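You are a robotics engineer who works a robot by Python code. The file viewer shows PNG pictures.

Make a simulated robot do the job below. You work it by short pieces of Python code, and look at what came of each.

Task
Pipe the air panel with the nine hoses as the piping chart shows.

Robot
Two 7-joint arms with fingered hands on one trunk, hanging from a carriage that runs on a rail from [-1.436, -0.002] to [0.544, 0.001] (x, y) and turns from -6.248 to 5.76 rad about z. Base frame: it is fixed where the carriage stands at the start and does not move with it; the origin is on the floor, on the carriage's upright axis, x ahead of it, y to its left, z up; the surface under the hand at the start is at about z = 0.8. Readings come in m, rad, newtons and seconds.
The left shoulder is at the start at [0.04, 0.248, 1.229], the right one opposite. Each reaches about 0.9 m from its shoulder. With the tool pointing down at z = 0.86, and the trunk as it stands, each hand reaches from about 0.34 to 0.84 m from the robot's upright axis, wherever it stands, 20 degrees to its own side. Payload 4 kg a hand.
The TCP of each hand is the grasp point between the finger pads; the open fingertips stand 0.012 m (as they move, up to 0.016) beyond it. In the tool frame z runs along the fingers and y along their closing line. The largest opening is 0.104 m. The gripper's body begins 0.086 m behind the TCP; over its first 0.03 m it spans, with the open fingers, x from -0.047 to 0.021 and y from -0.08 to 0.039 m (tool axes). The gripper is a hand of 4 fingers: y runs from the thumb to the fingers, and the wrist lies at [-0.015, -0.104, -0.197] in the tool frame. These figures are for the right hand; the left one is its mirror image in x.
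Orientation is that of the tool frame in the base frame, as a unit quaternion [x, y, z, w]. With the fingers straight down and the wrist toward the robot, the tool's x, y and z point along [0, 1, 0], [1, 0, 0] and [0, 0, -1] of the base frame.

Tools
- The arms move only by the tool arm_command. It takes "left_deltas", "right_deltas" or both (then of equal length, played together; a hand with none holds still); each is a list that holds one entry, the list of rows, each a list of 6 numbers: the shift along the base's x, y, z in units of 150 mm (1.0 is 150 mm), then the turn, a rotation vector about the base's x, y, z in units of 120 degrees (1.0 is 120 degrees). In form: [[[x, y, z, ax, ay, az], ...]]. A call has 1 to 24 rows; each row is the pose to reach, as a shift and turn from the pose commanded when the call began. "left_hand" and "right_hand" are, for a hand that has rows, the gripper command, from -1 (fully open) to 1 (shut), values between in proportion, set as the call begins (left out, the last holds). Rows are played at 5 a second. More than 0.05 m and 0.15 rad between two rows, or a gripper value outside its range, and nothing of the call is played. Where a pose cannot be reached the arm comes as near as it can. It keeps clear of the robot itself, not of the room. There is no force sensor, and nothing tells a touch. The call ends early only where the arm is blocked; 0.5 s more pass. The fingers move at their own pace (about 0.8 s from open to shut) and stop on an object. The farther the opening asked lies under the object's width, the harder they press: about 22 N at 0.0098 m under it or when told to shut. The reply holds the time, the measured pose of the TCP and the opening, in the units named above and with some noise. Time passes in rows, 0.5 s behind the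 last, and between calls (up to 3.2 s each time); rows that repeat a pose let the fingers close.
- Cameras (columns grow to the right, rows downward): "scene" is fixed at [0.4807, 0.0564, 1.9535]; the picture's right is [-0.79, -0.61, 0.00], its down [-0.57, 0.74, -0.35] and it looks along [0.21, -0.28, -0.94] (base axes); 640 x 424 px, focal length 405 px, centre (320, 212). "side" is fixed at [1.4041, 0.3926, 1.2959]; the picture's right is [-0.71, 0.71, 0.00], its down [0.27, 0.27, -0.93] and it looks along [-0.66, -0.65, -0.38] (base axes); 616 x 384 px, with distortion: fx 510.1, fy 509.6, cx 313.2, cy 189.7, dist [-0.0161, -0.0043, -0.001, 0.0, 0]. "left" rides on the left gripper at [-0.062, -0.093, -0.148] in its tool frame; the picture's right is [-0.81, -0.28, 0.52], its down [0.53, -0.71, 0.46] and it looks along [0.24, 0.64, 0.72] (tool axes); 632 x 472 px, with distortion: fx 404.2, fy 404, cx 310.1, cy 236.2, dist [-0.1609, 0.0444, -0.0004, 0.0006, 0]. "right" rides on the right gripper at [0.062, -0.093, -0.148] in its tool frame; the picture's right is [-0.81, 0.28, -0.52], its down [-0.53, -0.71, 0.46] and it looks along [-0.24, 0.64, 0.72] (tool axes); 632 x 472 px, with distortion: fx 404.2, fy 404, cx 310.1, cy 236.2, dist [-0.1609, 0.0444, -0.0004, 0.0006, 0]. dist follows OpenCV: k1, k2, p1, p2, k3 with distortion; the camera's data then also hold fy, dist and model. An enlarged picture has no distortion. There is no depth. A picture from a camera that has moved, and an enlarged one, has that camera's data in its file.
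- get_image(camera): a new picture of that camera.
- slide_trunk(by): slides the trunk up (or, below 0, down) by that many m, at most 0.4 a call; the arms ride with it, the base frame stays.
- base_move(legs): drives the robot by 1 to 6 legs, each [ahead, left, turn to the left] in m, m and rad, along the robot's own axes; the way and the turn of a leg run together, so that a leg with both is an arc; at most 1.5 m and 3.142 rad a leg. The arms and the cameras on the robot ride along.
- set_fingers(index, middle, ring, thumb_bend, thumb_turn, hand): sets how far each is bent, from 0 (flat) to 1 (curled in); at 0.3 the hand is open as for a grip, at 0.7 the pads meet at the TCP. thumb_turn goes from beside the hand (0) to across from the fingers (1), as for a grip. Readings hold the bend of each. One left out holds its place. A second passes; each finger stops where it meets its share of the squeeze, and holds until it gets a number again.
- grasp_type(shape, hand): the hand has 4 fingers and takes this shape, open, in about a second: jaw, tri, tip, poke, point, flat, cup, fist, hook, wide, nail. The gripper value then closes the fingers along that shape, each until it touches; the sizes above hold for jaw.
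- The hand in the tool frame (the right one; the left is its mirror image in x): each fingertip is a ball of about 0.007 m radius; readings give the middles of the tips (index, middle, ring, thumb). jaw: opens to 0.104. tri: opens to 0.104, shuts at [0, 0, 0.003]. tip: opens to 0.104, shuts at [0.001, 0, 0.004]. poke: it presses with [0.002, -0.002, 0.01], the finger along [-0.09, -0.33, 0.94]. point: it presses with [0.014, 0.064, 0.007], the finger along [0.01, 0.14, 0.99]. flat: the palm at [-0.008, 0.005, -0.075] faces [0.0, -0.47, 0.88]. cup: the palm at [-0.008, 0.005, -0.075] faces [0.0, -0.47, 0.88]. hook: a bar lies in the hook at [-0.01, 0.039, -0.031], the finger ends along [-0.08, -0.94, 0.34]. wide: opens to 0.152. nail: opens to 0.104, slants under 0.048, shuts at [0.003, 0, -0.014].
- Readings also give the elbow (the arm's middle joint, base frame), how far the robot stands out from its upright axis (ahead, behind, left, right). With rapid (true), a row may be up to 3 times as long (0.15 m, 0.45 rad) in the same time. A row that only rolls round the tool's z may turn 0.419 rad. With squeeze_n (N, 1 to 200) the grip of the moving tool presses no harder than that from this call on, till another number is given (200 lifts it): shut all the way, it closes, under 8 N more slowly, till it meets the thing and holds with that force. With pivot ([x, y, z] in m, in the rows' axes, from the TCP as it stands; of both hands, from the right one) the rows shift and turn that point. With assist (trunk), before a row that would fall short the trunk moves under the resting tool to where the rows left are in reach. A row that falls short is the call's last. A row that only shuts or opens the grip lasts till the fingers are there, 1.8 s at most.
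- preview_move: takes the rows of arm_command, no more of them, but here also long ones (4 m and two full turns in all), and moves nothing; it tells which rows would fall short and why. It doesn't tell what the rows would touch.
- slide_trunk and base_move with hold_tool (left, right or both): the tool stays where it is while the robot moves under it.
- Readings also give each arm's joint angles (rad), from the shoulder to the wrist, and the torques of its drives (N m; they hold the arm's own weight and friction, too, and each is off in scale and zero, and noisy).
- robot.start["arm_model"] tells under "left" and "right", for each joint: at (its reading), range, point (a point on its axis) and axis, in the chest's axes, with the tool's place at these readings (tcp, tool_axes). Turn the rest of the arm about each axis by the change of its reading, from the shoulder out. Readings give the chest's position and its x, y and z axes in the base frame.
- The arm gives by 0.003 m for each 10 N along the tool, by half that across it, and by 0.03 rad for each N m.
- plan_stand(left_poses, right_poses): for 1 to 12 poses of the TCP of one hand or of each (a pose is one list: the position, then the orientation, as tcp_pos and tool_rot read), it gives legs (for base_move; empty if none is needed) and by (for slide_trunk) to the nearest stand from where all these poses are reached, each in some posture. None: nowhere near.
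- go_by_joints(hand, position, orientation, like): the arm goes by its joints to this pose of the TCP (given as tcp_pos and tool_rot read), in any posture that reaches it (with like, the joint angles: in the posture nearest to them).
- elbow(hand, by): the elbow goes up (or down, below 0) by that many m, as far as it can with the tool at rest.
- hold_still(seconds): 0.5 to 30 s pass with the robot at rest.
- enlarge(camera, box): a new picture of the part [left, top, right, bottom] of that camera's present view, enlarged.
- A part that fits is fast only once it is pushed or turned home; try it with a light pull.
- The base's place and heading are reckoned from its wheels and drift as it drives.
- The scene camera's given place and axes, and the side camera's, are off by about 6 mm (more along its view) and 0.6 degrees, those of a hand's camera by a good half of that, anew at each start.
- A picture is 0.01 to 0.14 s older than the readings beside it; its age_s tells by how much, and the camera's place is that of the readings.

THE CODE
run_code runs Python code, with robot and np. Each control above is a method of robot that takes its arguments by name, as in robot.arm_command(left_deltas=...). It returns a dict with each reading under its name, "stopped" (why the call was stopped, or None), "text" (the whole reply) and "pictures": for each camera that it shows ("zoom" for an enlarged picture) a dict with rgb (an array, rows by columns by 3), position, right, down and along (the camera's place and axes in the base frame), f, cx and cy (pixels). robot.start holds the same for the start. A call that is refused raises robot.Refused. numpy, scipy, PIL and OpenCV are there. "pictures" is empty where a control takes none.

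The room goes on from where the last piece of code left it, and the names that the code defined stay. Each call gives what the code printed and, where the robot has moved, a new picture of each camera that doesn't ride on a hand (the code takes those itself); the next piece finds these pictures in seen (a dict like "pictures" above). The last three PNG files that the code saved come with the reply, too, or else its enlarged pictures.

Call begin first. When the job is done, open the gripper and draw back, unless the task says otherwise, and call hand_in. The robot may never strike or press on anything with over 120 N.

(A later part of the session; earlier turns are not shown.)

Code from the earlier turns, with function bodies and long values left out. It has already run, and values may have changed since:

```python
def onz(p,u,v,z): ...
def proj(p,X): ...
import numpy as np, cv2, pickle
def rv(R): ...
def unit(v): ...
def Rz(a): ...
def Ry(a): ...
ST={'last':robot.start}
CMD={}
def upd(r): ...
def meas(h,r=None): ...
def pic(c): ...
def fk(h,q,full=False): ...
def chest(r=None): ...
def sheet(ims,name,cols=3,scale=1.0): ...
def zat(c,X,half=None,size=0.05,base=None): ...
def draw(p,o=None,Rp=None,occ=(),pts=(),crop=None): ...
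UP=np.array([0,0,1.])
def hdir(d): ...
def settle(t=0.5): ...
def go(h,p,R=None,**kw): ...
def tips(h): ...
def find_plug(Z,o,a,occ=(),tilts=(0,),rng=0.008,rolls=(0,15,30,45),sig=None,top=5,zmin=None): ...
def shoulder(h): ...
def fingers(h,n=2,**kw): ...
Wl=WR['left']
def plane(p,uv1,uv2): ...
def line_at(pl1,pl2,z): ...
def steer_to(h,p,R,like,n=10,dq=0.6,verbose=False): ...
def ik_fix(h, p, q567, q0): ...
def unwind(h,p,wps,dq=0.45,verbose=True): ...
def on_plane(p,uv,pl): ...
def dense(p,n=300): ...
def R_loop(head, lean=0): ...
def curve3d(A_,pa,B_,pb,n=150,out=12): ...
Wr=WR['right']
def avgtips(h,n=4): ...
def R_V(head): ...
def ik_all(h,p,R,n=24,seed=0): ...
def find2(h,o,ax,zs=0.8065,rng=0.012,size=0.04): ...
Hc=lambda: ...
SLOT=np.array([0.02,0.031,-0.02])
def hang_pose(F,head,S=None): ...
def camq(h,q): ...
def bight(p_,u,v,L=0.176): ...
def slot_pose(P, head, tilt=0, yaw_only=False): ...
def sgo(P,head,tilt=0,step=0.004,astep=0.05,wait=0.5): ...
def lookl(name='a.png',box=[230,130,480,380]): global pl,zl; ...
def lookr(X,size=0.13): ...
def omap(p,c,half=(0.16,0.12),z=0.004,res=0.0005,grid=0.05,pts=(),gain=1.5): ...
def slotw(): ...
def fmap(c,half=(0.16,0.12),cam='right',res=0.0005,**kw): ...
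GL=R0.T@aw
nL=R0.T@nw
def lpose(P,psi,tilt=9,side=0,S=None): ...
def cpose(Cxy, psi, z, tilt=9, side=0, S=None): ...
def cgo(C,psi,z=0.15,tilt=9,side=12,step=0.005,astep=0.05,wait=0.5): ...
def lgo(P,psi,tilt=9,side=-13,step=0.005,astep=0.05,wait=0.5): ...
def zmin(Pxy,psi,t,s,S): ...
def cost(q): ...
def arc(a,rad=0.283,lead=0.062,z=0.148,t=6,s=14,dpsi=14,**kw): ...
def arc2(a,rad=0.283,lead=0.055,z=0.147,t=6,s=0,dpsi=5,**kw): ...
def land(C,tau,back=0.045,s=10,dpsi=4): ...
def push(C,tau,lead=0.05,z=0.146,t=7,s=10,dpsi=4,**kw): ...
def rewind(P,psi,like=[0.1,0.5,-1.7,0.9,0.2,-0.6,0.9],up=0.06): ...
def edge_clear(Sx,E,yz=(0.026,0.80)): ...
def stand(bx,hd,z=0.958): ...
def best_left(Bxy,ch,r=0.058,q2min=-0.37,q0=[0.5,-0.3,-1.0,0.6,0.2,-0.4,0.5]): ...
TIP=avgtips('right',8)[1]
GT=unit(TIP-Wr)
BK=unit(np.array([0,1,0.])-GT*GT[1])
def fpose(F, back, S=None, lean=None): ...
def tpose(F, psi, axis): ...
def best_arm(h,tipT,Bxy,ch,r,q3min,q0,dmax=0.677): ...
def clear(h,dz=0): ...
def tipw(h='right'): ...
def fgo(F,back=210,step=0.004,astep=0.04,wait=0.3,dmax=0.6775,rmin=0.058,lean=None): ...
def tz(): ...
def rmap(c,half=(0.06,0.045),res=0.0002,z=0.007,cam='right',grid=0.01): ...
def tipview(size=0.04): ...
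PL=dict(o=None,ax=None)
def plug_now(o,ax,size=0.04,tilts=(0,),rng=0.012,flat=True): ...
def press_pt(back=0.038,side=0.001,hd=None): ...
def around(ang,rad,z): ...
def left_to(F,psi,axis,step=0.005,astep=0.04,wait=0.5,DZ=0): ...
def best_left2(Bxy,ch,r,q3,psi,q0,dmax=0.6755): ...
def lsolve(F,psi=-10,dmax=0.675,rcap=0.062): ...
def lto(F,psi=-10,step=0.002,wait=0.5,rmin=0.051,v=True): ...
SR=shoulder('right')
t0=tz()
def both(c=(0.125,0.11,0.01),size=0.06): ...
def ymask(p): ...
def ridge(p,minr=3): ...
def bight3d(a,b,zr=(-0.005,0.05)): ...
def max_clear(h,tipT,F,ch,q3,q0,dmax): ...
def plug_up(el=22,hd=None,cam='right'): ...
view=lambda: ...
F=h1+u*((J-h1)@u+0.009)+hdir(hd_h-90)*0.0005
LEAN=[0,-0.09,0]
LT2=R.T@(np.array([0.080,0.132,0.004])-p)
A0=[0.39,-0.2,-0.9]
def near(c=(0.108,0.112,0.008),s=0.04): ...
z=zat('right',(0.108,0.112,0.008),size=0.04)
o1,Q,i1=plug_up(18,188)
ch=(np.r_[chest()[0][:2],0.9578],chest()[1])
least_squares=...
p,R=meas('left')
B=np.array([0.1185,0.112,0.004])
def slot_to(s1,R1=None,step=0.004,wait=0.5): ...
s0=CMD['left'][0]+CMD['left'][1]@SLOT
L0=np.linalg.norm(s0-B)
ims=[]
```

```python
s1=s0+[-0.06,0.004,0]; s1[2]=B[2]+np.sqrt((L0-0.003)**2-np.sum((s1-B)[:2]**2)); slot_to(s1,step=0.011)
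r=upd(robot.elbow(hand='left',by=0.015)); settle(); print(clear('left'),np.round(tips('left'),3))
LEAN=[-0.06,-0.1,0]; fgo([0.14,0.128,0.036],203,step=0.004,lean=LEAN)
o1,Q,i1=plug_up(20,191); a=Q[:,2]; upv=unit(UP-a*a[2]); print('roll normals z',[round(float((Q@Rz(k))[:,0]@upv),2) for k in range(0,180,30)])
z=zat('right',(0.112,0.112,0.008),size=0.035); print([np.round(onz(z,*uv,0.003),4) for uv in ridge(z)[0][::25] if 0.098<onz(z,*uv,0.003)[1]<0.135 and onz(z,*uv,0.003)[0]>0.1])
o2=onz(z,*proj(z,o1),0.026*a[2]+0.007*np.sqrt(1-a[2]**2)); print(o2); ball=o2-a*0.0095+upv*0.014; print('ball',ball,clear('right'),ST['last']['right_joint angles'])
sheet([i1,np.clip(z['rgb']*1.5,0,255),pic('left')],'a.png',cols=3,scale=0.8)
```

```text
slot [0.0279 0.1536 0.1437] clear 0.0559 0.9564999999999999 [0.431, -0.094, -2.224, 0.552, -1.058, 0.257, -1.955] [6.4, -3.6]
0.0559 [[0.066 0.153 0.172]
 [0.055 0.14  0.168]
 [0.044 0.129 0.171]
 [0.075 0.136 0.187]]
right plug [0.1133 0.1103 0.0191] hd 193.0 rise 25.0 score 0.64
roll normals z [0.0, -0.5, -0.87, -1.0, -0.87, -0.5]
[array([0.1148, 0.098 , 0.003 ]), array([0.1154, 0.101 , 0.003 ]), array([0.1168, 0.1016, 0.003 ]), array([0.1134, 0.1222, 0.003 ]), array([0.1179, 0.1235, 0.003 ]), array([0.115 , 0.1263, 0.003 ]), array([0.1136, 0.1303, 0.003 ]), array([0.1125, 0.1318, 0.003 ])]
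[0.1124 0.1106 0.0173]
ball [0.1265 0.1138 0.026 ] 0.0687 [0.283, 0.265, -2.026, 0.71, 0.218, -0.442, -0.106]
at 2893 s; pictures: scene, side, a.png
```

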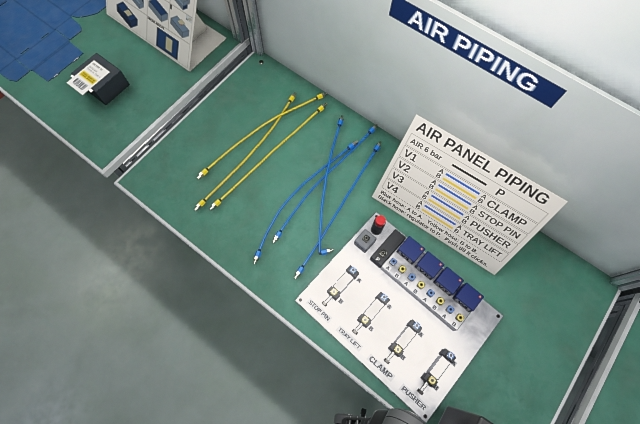

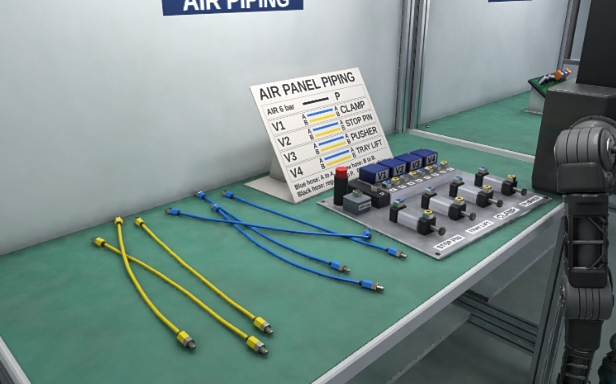

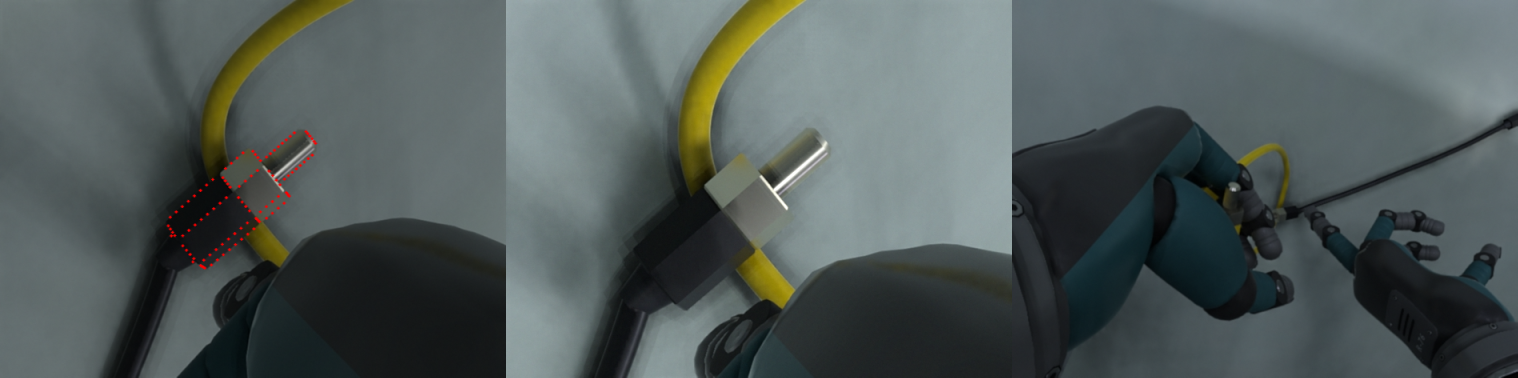

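```python
u=hdir(193); C0=np.array([0.1165,0.1115,0]); ims=[]
def fstep(s,z,**kw):
    r=fgo(C0+u*s+UP*z,203,step=0.0012,dmax=0.679,lean=LEAN,**kw); print(s,np.round(tipw(),4),clear('right'),tz(),r['right_joint angles'][3],r['right_joint torques'][:2],r['right_bend'][1]); ims.append(near((0.11,0.11,0.008),0.035))
    if clear('right')<0.049 or tz()<t0-0.0015: raise RuntimeError('clear')
fgo(C0-u*0.0098+UP*0.032,203,step=0.003,lean=LEAN)
try:
    fstep(-0.0098,0.0238); fstep(-0.005,0.025); fstep(0.0,0.0252); fstep(0.006,0.0243); fstep(0.012,0.0222)
finally: sheet(ims,'a.png',cols=3,scale=0.8)
```

```text
-0.0098 [0.1276 0.1144 0.0247] 0.0609 0.9564999999999999 0.567 [2.71, -1.01] 0.0
-0.005 [0.1238 0.1127 0.0269] 0.0619 0.9564999999999999 0.576 [3.74, 0.21] 0.01
0.0 [0.1164 0.111  0.0265] 0.0603 0.9564999999999999 0.562 [3.11, -0.95] 0.0
0.006 [0.1121 0.1122 0.0234] 0.0594 0.9564999999999999 0.524 [3.4, -0.73] 0.0
0.012 [0.1078 0.1083 0.0226] 0.0566 0.9564999999999999 0.489 [3.44, -1.41] 0.0
at 2906 s; pictures: scene, side, a.png
```

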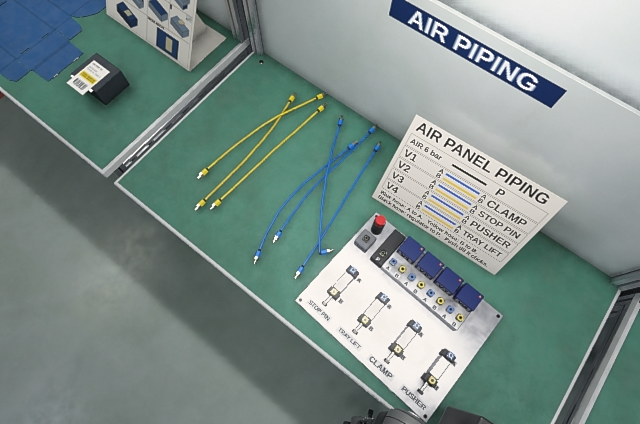

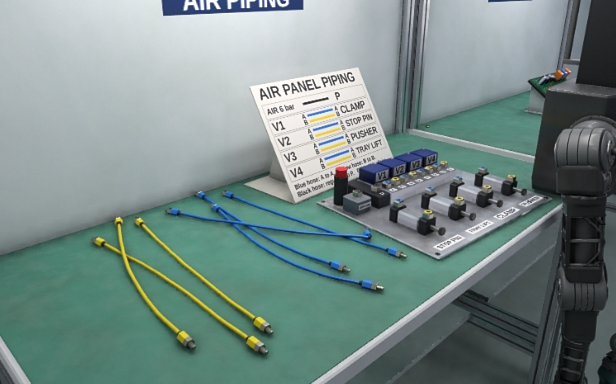

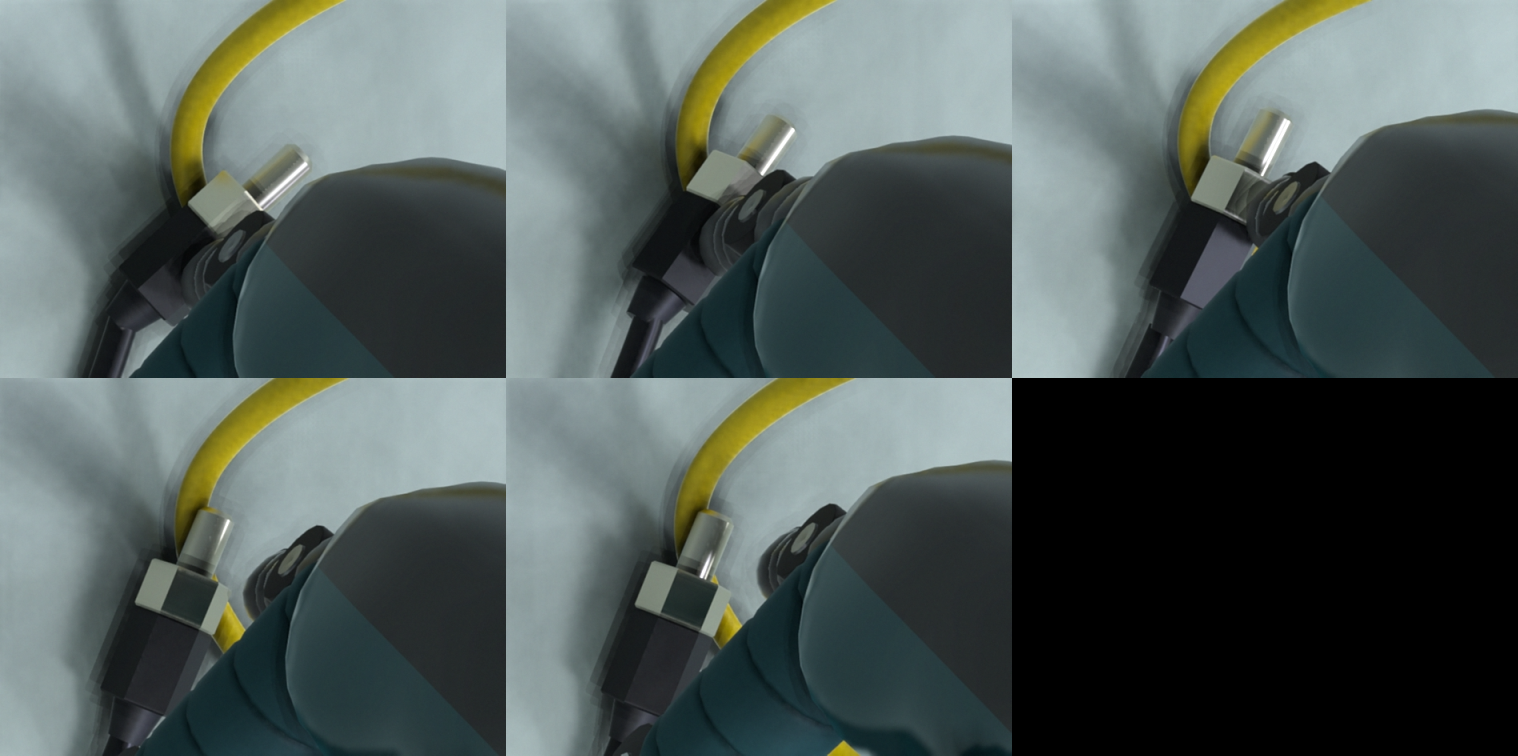

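```python
fgo(C0+u*0.012+UP*0.034,203,step=0.003,lean=LEAN); fgo([0.145,0.145,0.036],203,step=0.004,lean=LEAN)
J=np.array([0.143,0.125,0.005]); o1,Q,i1=plug_up(10,220); z=zat('right',(0.118,0.112,0.008),size=0.035)
print([np.round(onz(z,*uv,0.003),4) for uv in ridge(z)[0][::25] if 0.095<onz(z,*uv,0.003)[1]<0.135 and onz(z,*uv,0.003)[0]>0.1]); o2,Q2,i2=plug_up(10,220,'left')
sheet([i1,np.clip(z['rgb']*1.5,0,255),i2],'a.png',cols=3,scale=0.8)
```

```text
right plug [0.1207 0.103  0.0117] hd 217.0 rise 6.4 score 0.63
[array([0.1148, 0.1151, 0.003 ]), array([0.1157, 0.1183, 0.003 ]), array([0.1154, 0.1224, 0.003 ]), array([0.1145, 0.1272, 0.003 ]), array([0.1135, 0.1322, 0.003 ])]
left plug [0.1239 0.101  0.0121] hd 218.2 rise 7.9 score 0.67
at 2912 s; pictures: scene, side, a.png
```

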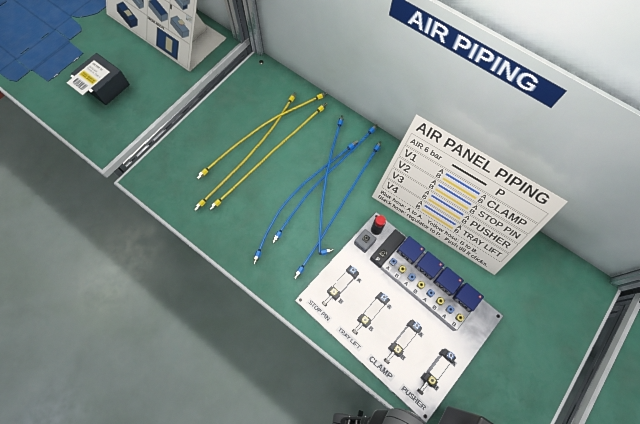

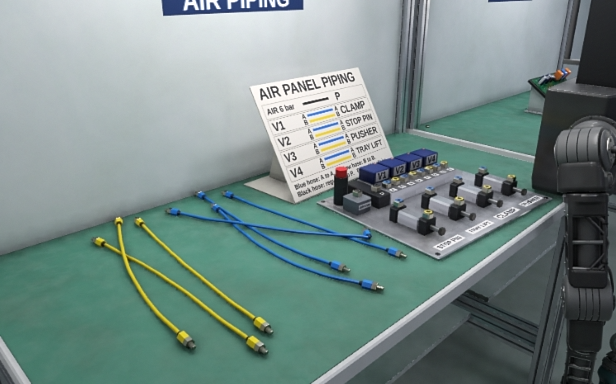

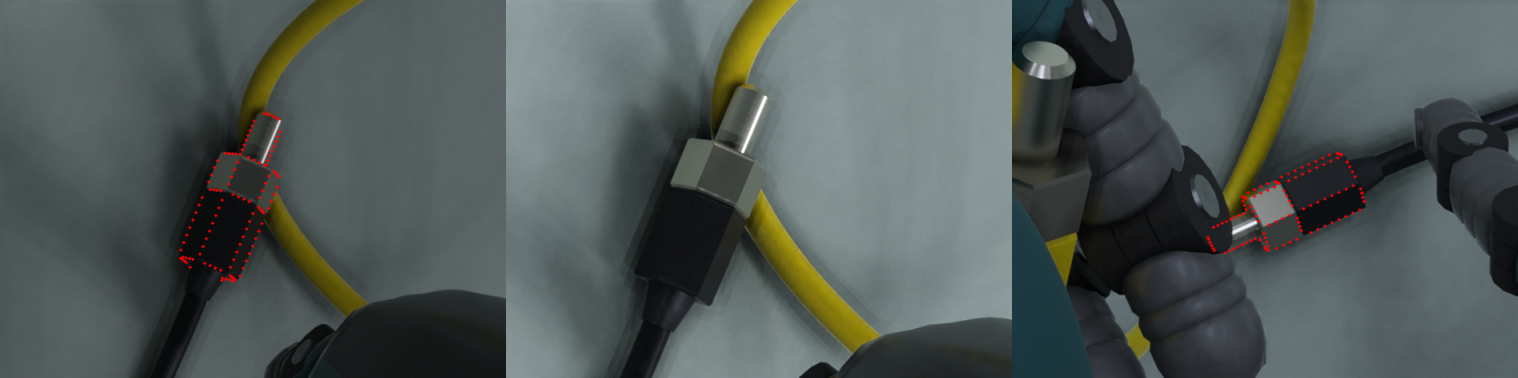

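```python
import inspect
settle()
a,b,ims=both((0.125,0.11,0.01),0.06)
sheet([pic('right'),pic('left')]+ims,'a.png',cols=2)
print(tz(),clear('left'),clear('right'),tipw())
```

```text
0.9564999999999999 0.0561 0.0698 [0.146  0.1448 0.0378]
at 2913 s; pictures: scene, side, a.png
```

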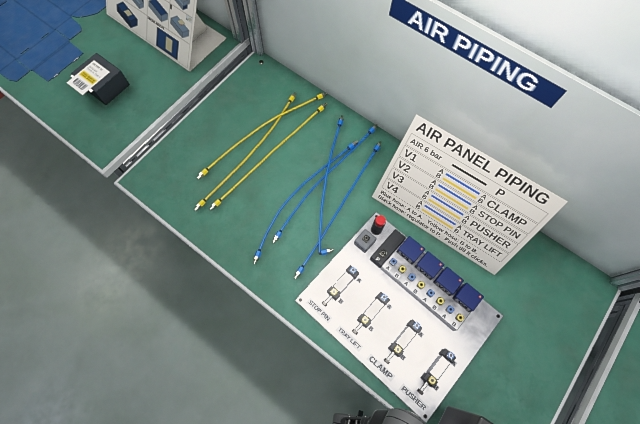

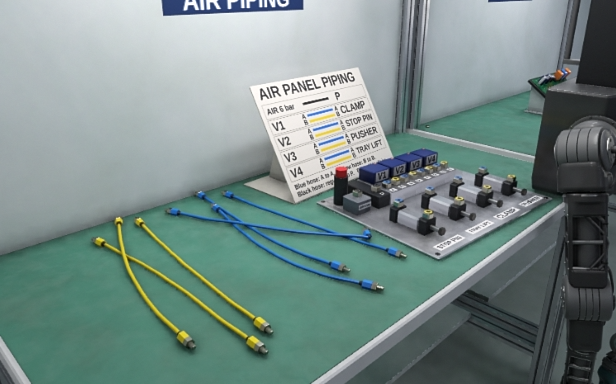

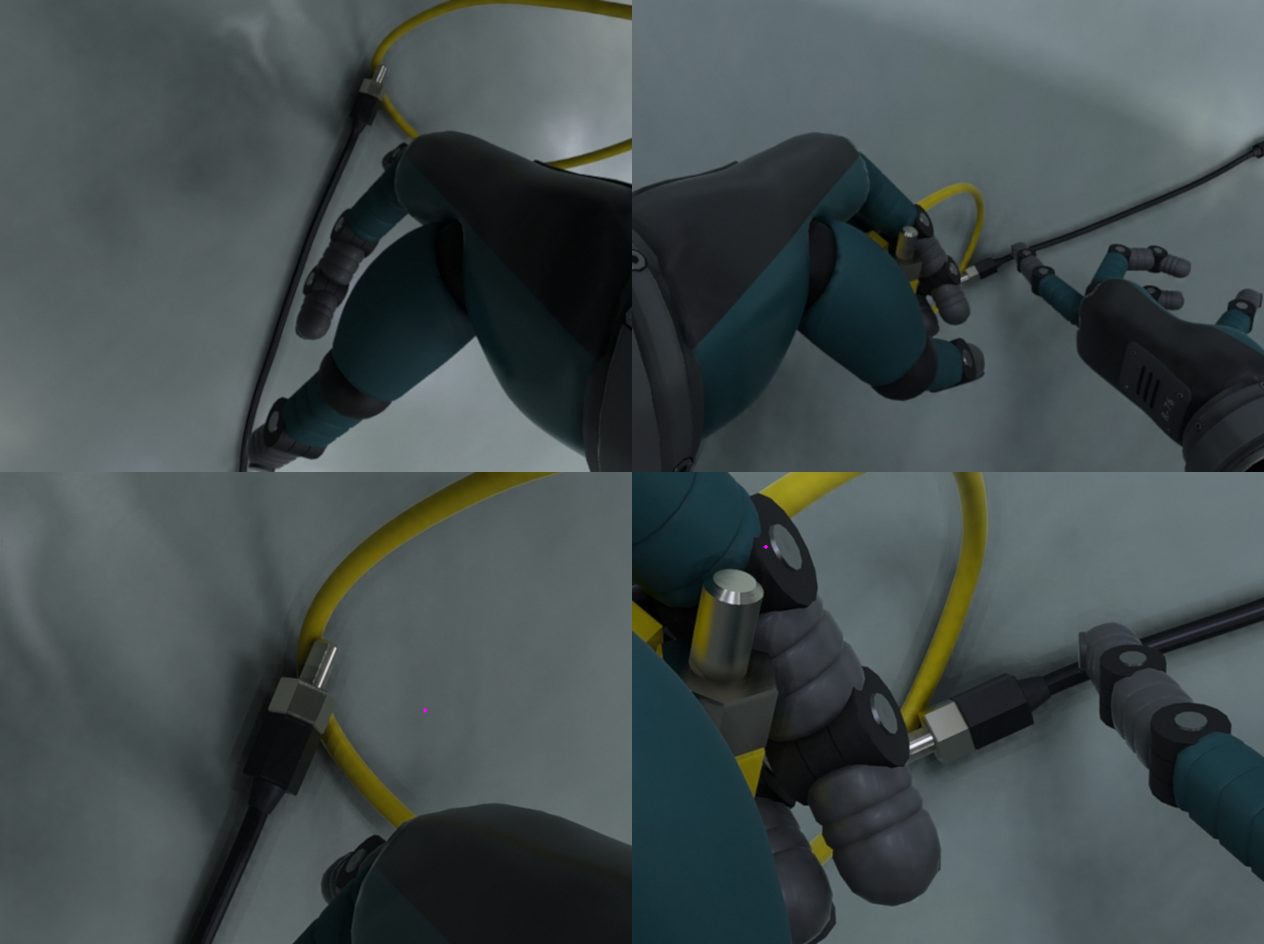

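```python
print(TIP,Wr,np.linalg.norm(TIP-Wr),SR,shoulder('right'),GT,BK)
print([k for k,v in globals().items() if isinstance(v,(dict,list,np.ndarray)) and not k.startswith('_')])
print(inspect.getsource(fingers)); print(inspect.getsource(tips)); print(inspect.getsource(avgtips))
print(ST['last']['text'])
for j in robot.start['arm_model']['right']['joints'] if 'joints' in robot.start['arm_model']['right'] else [robot.start['arm_model']['right']]: print(j)
```

```text
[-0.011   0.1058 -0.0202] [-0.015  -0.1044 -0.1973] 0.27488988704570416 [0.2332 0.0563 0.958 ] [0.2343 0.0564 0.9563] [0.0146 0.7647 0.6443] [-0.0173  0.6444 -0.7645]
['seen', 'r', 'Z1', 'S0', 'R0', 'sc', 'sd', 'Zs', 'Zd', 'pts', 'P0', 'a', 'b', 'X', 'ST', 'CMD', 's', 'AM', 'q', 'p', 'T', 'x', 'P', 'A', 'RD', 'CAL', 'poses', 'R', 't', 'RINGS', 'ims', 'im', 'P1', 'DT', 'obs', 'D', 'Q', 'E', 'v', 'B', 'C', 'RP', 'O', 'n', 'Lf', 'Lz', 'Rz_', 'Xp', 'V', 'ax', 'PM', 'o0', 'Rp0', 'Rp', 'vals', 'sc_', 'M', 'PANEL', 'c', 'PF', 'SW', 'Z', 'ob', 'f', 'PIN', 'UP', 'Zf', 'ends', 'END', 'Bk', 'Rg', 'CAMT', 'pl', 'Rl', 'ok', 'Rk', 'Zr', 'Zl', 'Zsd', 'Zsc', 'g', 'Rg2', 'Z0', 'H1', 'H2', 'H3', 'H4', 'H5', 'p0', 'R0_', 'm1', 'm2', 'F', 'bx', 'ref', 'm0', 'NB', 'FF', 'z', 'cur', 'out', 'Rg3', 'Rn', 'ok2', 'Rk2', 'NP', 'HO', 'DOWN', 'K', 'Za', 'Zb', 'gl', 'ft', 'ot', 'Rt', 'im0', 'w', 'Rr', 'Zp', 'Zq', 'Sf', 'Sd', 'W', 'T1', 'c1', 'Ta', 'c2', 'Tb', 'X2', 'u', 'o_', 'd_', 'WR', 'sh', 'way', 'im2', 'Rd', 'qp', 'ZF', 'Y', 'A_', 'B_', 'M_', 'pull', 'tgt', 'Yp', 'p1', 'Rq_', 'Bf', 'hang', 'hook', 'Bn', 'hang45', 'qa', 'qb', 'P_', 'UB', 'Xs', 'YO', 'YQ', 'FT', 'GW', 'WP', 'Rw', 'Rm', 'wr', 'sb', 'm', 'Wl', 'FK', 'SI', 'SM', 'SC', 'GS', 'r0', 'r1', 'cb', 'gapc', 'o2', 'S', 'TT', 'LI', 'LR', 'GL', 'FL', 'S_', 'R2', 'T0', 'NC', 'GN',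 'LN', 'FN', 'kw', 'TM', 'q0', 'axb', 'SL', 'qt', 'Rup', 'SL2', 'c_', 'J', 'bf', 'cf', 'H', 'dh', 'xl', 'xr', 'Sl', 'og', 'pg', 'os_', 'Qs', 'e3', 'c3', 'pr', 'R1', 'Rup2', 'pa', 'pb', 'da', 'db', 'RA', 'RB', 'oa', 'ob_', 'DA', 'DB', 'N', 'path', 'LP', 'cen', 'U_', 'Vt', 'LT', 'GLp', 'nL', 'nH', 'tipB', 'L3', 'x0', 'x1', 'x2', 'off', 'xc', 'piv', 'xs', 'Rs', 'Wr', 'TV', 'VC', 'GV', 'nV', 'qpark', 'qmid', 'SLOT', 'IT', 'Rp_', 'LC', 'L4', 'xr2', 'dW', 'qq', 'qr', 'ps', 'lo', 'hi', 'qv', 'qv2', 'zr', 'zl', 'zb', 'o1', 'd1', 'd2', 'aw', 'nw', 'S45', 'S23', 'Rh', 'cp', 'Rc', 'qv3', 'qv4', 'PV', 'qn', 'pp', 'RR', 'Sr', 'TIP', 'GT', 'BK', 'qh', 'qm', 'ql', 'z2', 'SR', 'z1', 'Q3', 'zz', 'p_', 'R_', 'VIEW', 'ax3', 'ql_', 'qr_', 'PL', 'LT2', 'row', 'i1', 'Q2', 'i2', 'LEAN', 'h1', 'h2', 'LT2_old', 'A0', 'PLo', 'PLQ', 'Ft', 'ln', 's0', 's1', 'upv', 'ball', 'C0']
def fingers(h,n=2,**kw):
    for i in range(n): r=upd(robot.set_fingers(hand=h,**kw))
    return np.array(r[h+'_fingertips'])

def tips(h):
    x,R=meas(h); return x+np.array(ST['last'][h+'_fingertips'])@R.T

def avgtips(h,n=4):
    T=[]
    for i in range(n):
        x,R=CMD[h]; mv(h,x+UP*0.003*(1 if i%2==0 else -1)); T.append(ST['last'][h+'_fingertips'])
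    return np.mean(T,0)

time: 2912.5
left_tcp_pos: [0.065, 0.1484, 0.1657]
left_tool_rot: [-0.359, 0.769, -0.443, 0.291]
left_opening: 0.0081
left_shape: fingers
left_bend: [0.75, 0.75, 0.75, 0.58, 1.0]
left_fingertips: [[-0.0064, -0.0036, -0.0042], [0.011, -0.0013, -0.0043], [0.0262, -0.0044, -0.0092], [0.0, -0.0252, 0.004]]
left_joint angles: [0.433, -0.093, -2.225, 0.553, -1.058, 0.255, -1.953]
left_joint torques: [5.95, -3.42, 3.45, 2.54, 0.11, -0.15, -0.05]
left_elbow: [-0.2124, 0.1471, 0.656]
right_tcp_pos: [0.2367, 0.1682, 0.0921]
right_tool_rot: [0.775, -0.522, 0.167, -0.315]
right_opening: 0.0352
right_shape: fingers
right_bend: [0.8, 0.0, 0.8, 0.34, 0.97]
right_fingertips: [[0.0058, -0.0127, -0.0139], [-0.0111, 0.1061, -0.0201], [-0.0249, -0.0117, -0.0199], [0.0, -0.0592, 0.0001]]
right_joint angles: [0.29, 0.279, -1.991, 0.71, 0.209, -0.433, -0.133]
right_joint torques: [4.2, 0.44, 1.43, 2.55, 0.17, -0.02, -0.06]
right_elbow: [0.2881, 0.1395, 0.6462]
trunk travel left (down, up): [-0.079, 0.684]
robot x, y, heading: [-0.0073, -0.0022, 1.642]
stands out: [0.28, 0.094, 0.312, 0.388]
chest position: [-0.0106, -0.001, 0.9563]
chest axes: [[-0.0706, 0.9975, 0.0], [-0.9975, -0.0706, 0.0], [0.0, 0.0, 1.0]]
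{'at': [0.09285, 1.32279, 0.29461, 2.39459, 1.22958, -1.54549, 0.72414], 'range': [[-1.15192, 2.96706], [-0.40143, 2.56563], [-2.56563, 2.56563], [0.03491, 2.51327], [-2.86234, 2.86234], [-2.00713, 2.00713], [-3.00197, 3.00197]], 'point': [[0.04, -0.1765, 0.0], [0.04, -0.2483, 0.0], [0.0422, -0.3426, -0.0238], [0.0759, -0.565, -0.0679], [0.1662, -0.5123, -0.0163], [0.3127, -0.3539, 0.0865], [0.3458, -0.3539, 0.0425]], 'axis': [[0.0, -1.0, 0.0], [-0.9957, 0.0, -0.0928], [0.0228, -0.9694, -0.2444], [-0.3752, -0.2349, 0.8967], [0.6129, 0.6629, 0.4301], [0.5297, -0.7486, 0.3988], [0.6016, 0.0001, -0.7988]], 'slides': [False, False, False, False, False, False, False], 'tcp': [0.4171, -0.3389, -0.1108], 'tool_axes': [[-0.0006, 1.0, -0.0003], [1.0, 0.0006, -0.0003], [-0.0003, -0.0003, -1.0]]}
at 2913 s; pictures: none, as the robot has not moved
```

```python
p,R=meas('left'); print('LT2',LT2,'A0',A0,'nL',nL,'GL',GL)
az=lambda v: round(np.degrees(np.arctan2(v[1],v[0])),1)
print('tip',p+R@LT2,'slot',slotw(),'n',R@nL,az(R@nL),'axis',R@GL)
print(CMD['left'][0]+CMD['left'][1]@LT2)
for F_ in [(0.11,0.11,0.0),(0.12,0.12,0.0),(0.11,0.14,0.0)]:
  for psi in (-3,10,20,30):
    Rk_,cl,e,q_=lsolve(np.array(F_),psi); print(F_,psi,'cl',round(cl,4),'e',round(e,4),np.round(q_,2),'n az',az(Rk_@nL),'axis',np.round(Rk_@GL,2),'slot',np.round(np.array(F_)+Rk_@(SLOT-LT2),3))
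Pb=bight3d(a,b); print(np.round(Pb,4))
```

```text
LT2 [0.0355 0.1577 0.0977] A0 [0.39, -0.2, -0.9] nL [-0.5859 -0.6027  0.5418] GL [0.0182 0.6586 0.7523]
tip [ 0.073   0.1289 -0.022 ] slot [0.0291 0.1525 0.1443] n [0.9274 0.0072 0.374 ] 0.4 axis [ 0.3713 -0.1388 -0.9181]
[ 0.072   0.129  -0.0228]
(0.11, 0.11, 0.0) -3 cl 0.0596 e 0.0 [ 0.46 -0.12 -2.22  0.66 -1.45  0.28 -1.51] n az 0.5 axis [ 0.36 -0.16 -0.92] slot [0.068 0.138 0.166]
(0.11, 0.11, 0.0) 10 cl 0.0596 e 0.0 [ 0.46 -0.12 -2.22  0.66 -1.49  0.26 -1.24] n az 14.5 axis [ 0.36 -0.16 -0.92] slot [0.069 0.142 0.165]
(0.11, 0.11, 0.0) 20 cl 0.0596 e 0.0 [ 0.46 -0.12 -2.22  0.66 -1.54  0.25 -1.02] n az 24.6 axis [ 0.35 -0.16 -0.92] slot [0.068 0.145 0.165]
(0.11, 0.11, 0.0) 30 cl 0.0596 e 0.0 [ 0.46 -0.12 -2.22  0.66 -1.59  0.25 -0.8 ] n az 34.2 axis [ 0.35 -0.16 -0.92] slot [0.067 0.148 0.164]
(0.12, 0.12, 0.0) -3 cl 0.0587 e 0.0 [ 0.46 -0.14 -2.22  0.63 -1.47  0.27 -1.5 ] n az 0.0 axis [ 0.37 -0.14 -0.92] slot [0.077 0.144 0.167]
(0.12, 0.12, 0.0) 10 cl 0.0587 e 0.0 [ 0.46 -0.14 -2.22  0.63 -1.52  0.25 -1.22] n az 14.2 axis [ 0.36 -0.14 -0.92] slot [0.078 0.148 0.166]
(0.12, 0.12, 0.0) 20 cl 0.0587 e 0.0 [ 0.46 -0.14 -2.22  0.63 -1.57  0.24 -1.  ] n az 24.5 axis [ 0.36 -0.13 -0.92] slot [0.077 0.151 0.165]
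(0.12, 0.12, 0.0) 30 cl 0.0587 e 0.0 [ 0.46 -0.14 -2.22  0.63 -1.63  0.24 -0.77] n az 34.3 axis [ 0.35 -0.13 -0.93] slot [0.077 0.154 0.165]
(0.11, 0.14, 0.0) -3 cl 0.0615 e 0.0 [ 0.47 -0.14 -2.22  0.57 -1.15  0.3  -1.81] n az 0.6 axis [ 0.38 -0.16 -0.91] slot [0.065 0.167 0.165]
(0.11, 0.14, 0.0) 10 cl 0.0614 e 0.0 [ 0.47 -0.14 -2.22  0.57 -1.17  0.28 -1.56] n az 14.8 axis [ 0.38 -0.15 -0.91] slot [0.065 0.171 0.165]
(0.11, 0.14, 0.0) 20 cl 0.0614 e 0.0 [ 0.47 -0.14 -2.22  0.57 -1.19  0.27 -1.36] n az 25.1 axis [ 0.37 -0.15 -0.92] slot [0.065 0.174 0.164]
(0.11, 0.14, 0.0) 30 cl 0.0613 e 0.0 [ 0.47 -0.14 -2.22  0.57 -1.23  0.26 -1.16] n az 34.7 axis [ 0.37 -0.15 -0.92] slot [0.064 0.177 0.163]
[[0.0812 0.0815 0.014 ]
 [0.082  0.0815 0.0085]
 [0.0809 0.0816 0.011 ]
 [0.0809 0.0816 0.019 ]
 [0.0809 0.0816 0.017 ]
 [0.0828 0.0816 0.007 ]
 [0.0808 0.0817 0.022 ]
 [0.0837 0.0818 0.005 ]
 [0.096  0.0823 0.046 ]
 [0.0947 0.0825 0.049 ]
 [0.0959 0.0826 0.049 ]
 [0.1179 0.1142 0.0095]
 [0.1181 0.1157 0.009 ]
 [0.1184 0.1167 0.009 ]
 [0.1184 0.1178 0.0085]
 [0.1184 0.1197 0.009 ]
 [0.1184 0.1215 0.0095]
 [0.1185 0.123  0.01  ]
 [0.1182 0.125  0.0105]
 [0.1182 0.1269 0.011 ]
 [0.1179 0.1289 0.0115]
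 [0.1179 0.1308 0.0125]
 [0.1177 0.1328 0.013 ]
 [0.1174 0.1348 0.0135]
 [0.1173 0.1358 0.014 ]
 [0.117  0.1373 0.0145]
 [0.1167 0.1393 0.0155]
 [0.1165 0.1414 0.0165]
 [0.116  0.1423 0.017 ]
 [0.1156 0.143  0.0185]
 [0.1152 0.1436 0.02  ]
 [0.1164 0.1438 0.016 ]]
at 2913 s; pictures: none, as the robot has not moved
```

```python
q0_=np.array(ST['last']['right_joint angles'])
for F_ in [(0.073,0.129,-0.022),(0.084,0.098,-0.022),(0.095,0.106,-0.022),(0.106,0.115,-0.022),(0.104,0.10,-0.01),(0.126,0.117,-0.01),(0.128,0.108,0),(0.15,0.125,0),(0.15,0.125,0.02),(0.17,0.14,0.04),(0.19,0.15,0.07)]:
    Rk_,cl,e,q_=lsolve(np.array(F_),30); print(F_,'cl',round(cl,4),'e',round(e,4),np.round(q_,2),'n az',az(Rk_@nL),'axis',np.round(Rk_@GL,2),'slot',np.round(np.array(F_)+Rk_@(SLOT-LT2),3))
print(a['position'],b['position'])
```

```text
(0.073, 0.129, -0.022) cl 0.0556 e 0.0 [ 0.44 -0.1  -2.22  0.6  -1.66  0.21 -0.79] n az 33.3 axis [ 0.32 -0.1  -0.94] slot [0.036 0.158 0.145]
(0.084, 0.098, -0.022) cl 0.0506 e 0.0 [ 0.4  -0.11 -2.22  0.61 -1.75  0.21 -0.7 ] n az 33.4 axis [ 0.32 -0.13 -0.94] slot [0.047 0.131 0.144]
(0.095, 0.106, -0.022) cl 0.049 e 0.0 [ 0.39 -0.13 -2.22  0.57 -1.77  0.2  -0.68] n az 33.6 axis [ 0.33 -0.1  -0.94] slot [0.056 0.135 0.145]
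(0.106, 0.115, -0.022) cl 0.0472 e 0.0 [ 0.38 -0.16 -2.22  0.54 -1.81  0.17 -0.65] n az 33.7 axis [ 0.34 -0.08 -0.94] slot [0.065 0.14  0.145]
(0.104, 0.1, -0.01) cl 0.0541 e 0.0 [ 0.43 -0.13 -2.22  0.63 -1.73  0.23 -0.69] n az 33.8 axis [ 0.34 -0.14 -0.93] slot [0.064 0.135 0.155]
(0.126, 0.117, -0.01) cl 0.0508 e 0.0 [ 0.4  -0.17 -2.22  0.57 -1.78  0.19 -0.65] n az 34.1 axis [ 0.36 -0.09 -0.93] slot [0.082 0.144 0.156]
(0.128, 0.108, 0) cl 0.0559 e 0.0 [ 0.44 -0.15 -2.22  0.63 -1.72  0.23 -0.68] n az 34.3 axis [ 0.35 -0.13 -0.93] slot [0.085 0.142 0.165]
(0.15, 0.125, 0) cl 0.0521 e 0.0 [ 0.41 -0.2  -2.22  0.56 -1.79  0.19 -0.62] n az 34.6 axis [ 0.38 -0.08 -0.92] slot [0.103 0.15  0.165]
(0.15, 0.125, 0.02) cl 0.062 e 0.0 [ 0.47 -0.21 -2.22  0.53 -1.15  0.32 -1.18] n az 35.3 axis [ 0.39 -0.2  -0.9 ] slot [0.1   0.171 0.18 ]
(0.17, 0.14, 0.04) cl 0.0704 e 0.0 [ 0.53 -0.22 -2.22  0.6  -1.26  0.34 -1.03] n az 35.3 axis [ 0.39 -0.2  -0.9 ] slot [0.12  0.186 0.2  ]
(0.19, 0.15, 0.07) cl 0.0827 e 0.0 [ 0.62 -0.21 -2.22  0.75 -1.47  0.36 -0.75] n az 35.3 axis [ 0.39 -0.2  -0.9 ] slot [0.14  0.196 0.23 ]
[0.2393 0.0885 0.2545] [0.0151 0.2367 0.3219]
at 2913 s; pictures: none, as the robot has not moved
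```

```python
ax_=hdir(217)*np.cos(0.12)+UP*np.sin(0.12)
z_=zat('right',np.array([0.135,0.113,0.008]),size=0.05); o1,Q,s=find_plug(z_,np.array([0.1207,0.103,0.012]),ax_,(),tilts=(-7,0,7),rng=0.004)[:3]
print(o1,az(Q[:,2]),np.degrees(np.arcsin(Q[2,2])),s); J=o1-Q[:,2]*0.033; print('J',J)
pts_=[np.r_[J[:2]+hdir(35)[:2]*k,0.004] for k in (0,0.009,0.02)]
sheet([draw(z_,o1,Q,pts=pts_)],'a.png',scale=1.5)
```

```text
[0.1206 0.1029 0.0119] -142.6 7.666702272589435 0.6153406205874608
J [0.1465 0.1228 0.0075]
at 2913 s; pictures: a.png
```

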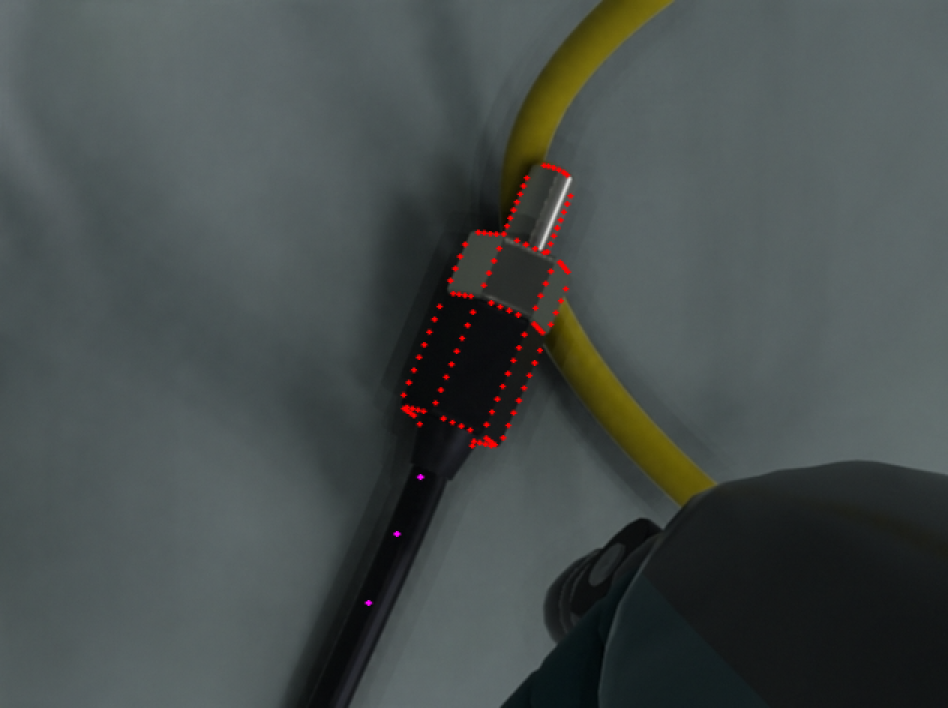

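```python
def ballim(p,c,r=0.007,gain=2.0,sc=1.0):
    im=np.clip(p['rgb'].astype(float)*gain,0,255).astype(np.uint8); d=unit(c-p['position']); e1=unit(np.cross(d,p['down'])); e2=np.cross(d,e1)
    for t in np.arange(0,360,12):
        u,v=proj(p,c+r*(e1*np.cos(np.radians(t))+e2*np.sin(np.radians(t)))); cv2.circle(im,(int(u*16),int(v*16)),16,(255,0,0),-1,cv2.LINE_AA,4)
    return im
T_=tipw(); Tc=CMD['right'][0]+CMD['right'][1]@TIP; print(T_,Tc)
zr=zat('right',T_,size=0.025); zl=zat('left',T_,size=0.03)
sheet([ballim(zr,T_),ballim(zl,T_)],'a.png')
```

```text
[0.146  0.1448 0.0378] [0.145 0.145 0.036]
at 2913 s; pictures: a.png
```

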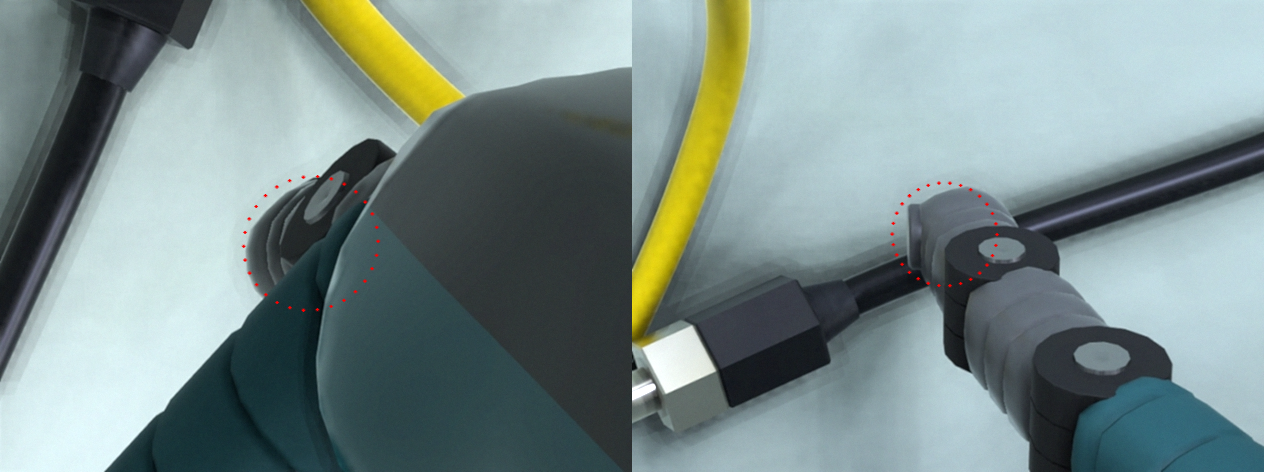

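```python
t0=tz(); Fp=np.array([0.1532,0.1278,0.0]); LV=[0,-0.09,0]
fgo(Fp+UP*0.026,203,step=0.004,lean=LV,dmax=0.679); print(np.round(tipw(),4),clear('right'),tz())
ims=[near((0.135,0.115,0.01),0.035)]
for z_ in (0.0165,0.0125):
    r=fgo(Fp+UP*z_,203,step=0.002,lean=LV,dmax=0.679); print(np.round(tipw(),4),clear('right'),tz(),r['right_joint angles'],r['right_joint torques'][:2]); ims.append(near((0.135,0.115,0.01),0.035))
ims.append(np.clip(zat('left',(0.135,0.115,0.01),size=0.04)['rgb']*1.5,0,255))
sheet(ims,'a.png',cols=2)
```

```text
[0.1537 0.1278 0.0271] 0.0635 0.9564999999999999
[0.1539 0.1276 0.0157] 0.0577 0.9564999999999999 [0.215, 0.145, -1.991, 0.468, 0.278, -0.408, -0.195] [2.47, -0.19]
[0.1545 0.1284 0.0139] 0.0562 0.9564999999999999 [0.199, 0.11, -1.988, 0.389, 0.304, -0.37, -0.223] [3.44, -0.59]
at 2918 s; pictures: scene, side, a.png
```

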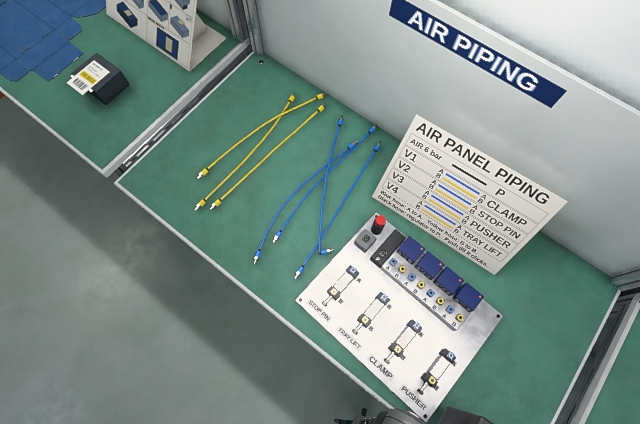

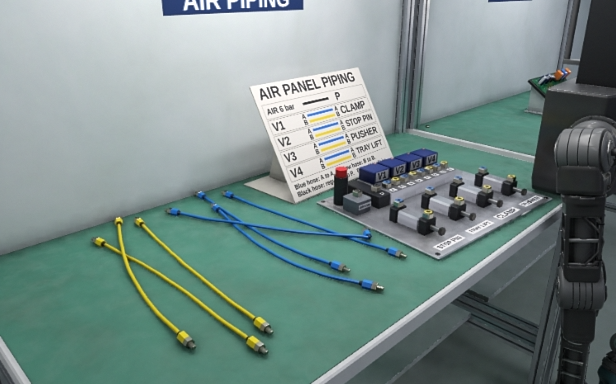

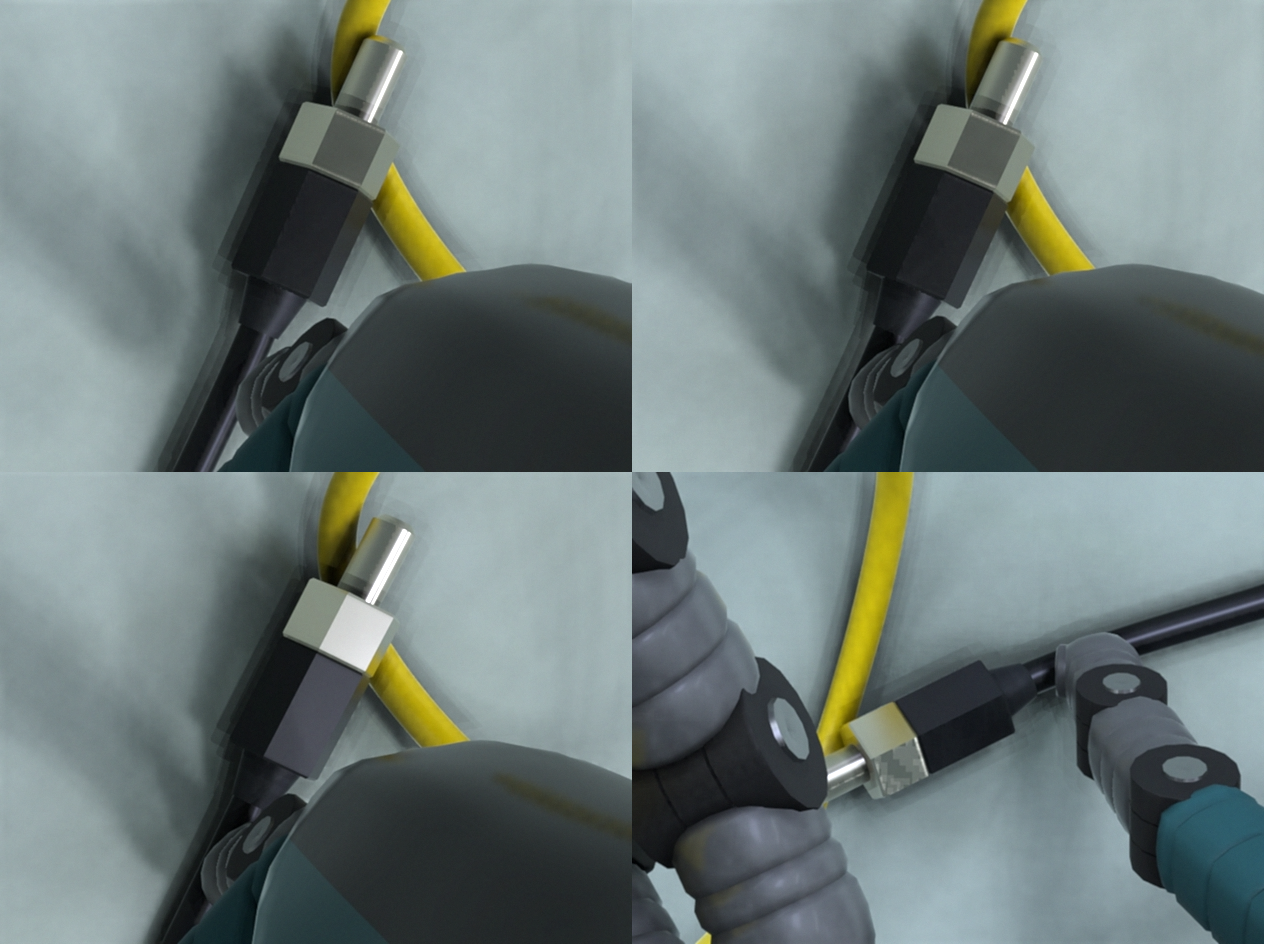

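```python
PL['hd']=217; J=np.array([0.1465,0.1228,0.004])
o1,Q,im=plug_up(24); ims=[im]
lto((0.066,0.122,-0.018),psi=5,step=0.004); ims.append(near((0.115,0.105,0.008),0.05))
lto((0.070,0.108,-0.017),psi=18,step=0.004); ims.append(near((0.115,0.105,0.008),0.05))
lto((0.074,0.098,-0.016),psi=30,step=0.004); ims.append(near((0.115,0.105,0.008),0.05))
a,b,i2=both((0.118,0.105,0.01),0.06)
sheet(ims+i2,'a.png',cols=2)
```

```text
right plug [0.1211 0.1049 0.0136] hd 216.5 rise 23.2 score 0.67
[ 0.066  0.122 -0.018] pred 0.0585 clear 0.0672 tz 0.9565 axis [ 0.33 -0.14 -0.93] [0.538, -0.131, -2.512, 0.698, -1.33, 0.12, -1.251] [6.26, -2.8]
[ 0.07   0.108 -0.017] pred 0.0619 clear 0.0509 tz 0.9565 axis [ 0.38 -0.18 -0.91] [0.396, -0.016, -2.073, 0.646, -1.438, 0.246, -1.353] [5.56, -3.16]
Traceback (most recent call last):
  File "code297", line 5, in <module>
    lto((0.074,0.098,-0.016),psi=30,step=0.004); ims.append(near((0.115,0.105,0.008),0.05))
    ~~~^^^^^^^^^^^^^^^^^^^^^^^^^^^^^^^^^^^^^^^^
  File "code258", line 15, in lto
    if e>0.001 or cl<rmin: raise RuntimeError('lsolve e %.4f clear %.4f'%(e,cl))
                           ^^^^^^^^^^^^^^^^^^^^^^^^^^^^^^^^^^^^^^^^^^^^^^^^^^^^^
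RuntimeError: lsolve e 0.0000 clear 0.0507
at 2925 s; pictures: scene, side, 3891_zoom.png, 3896_zoom.png, 3901_zoom.png
```

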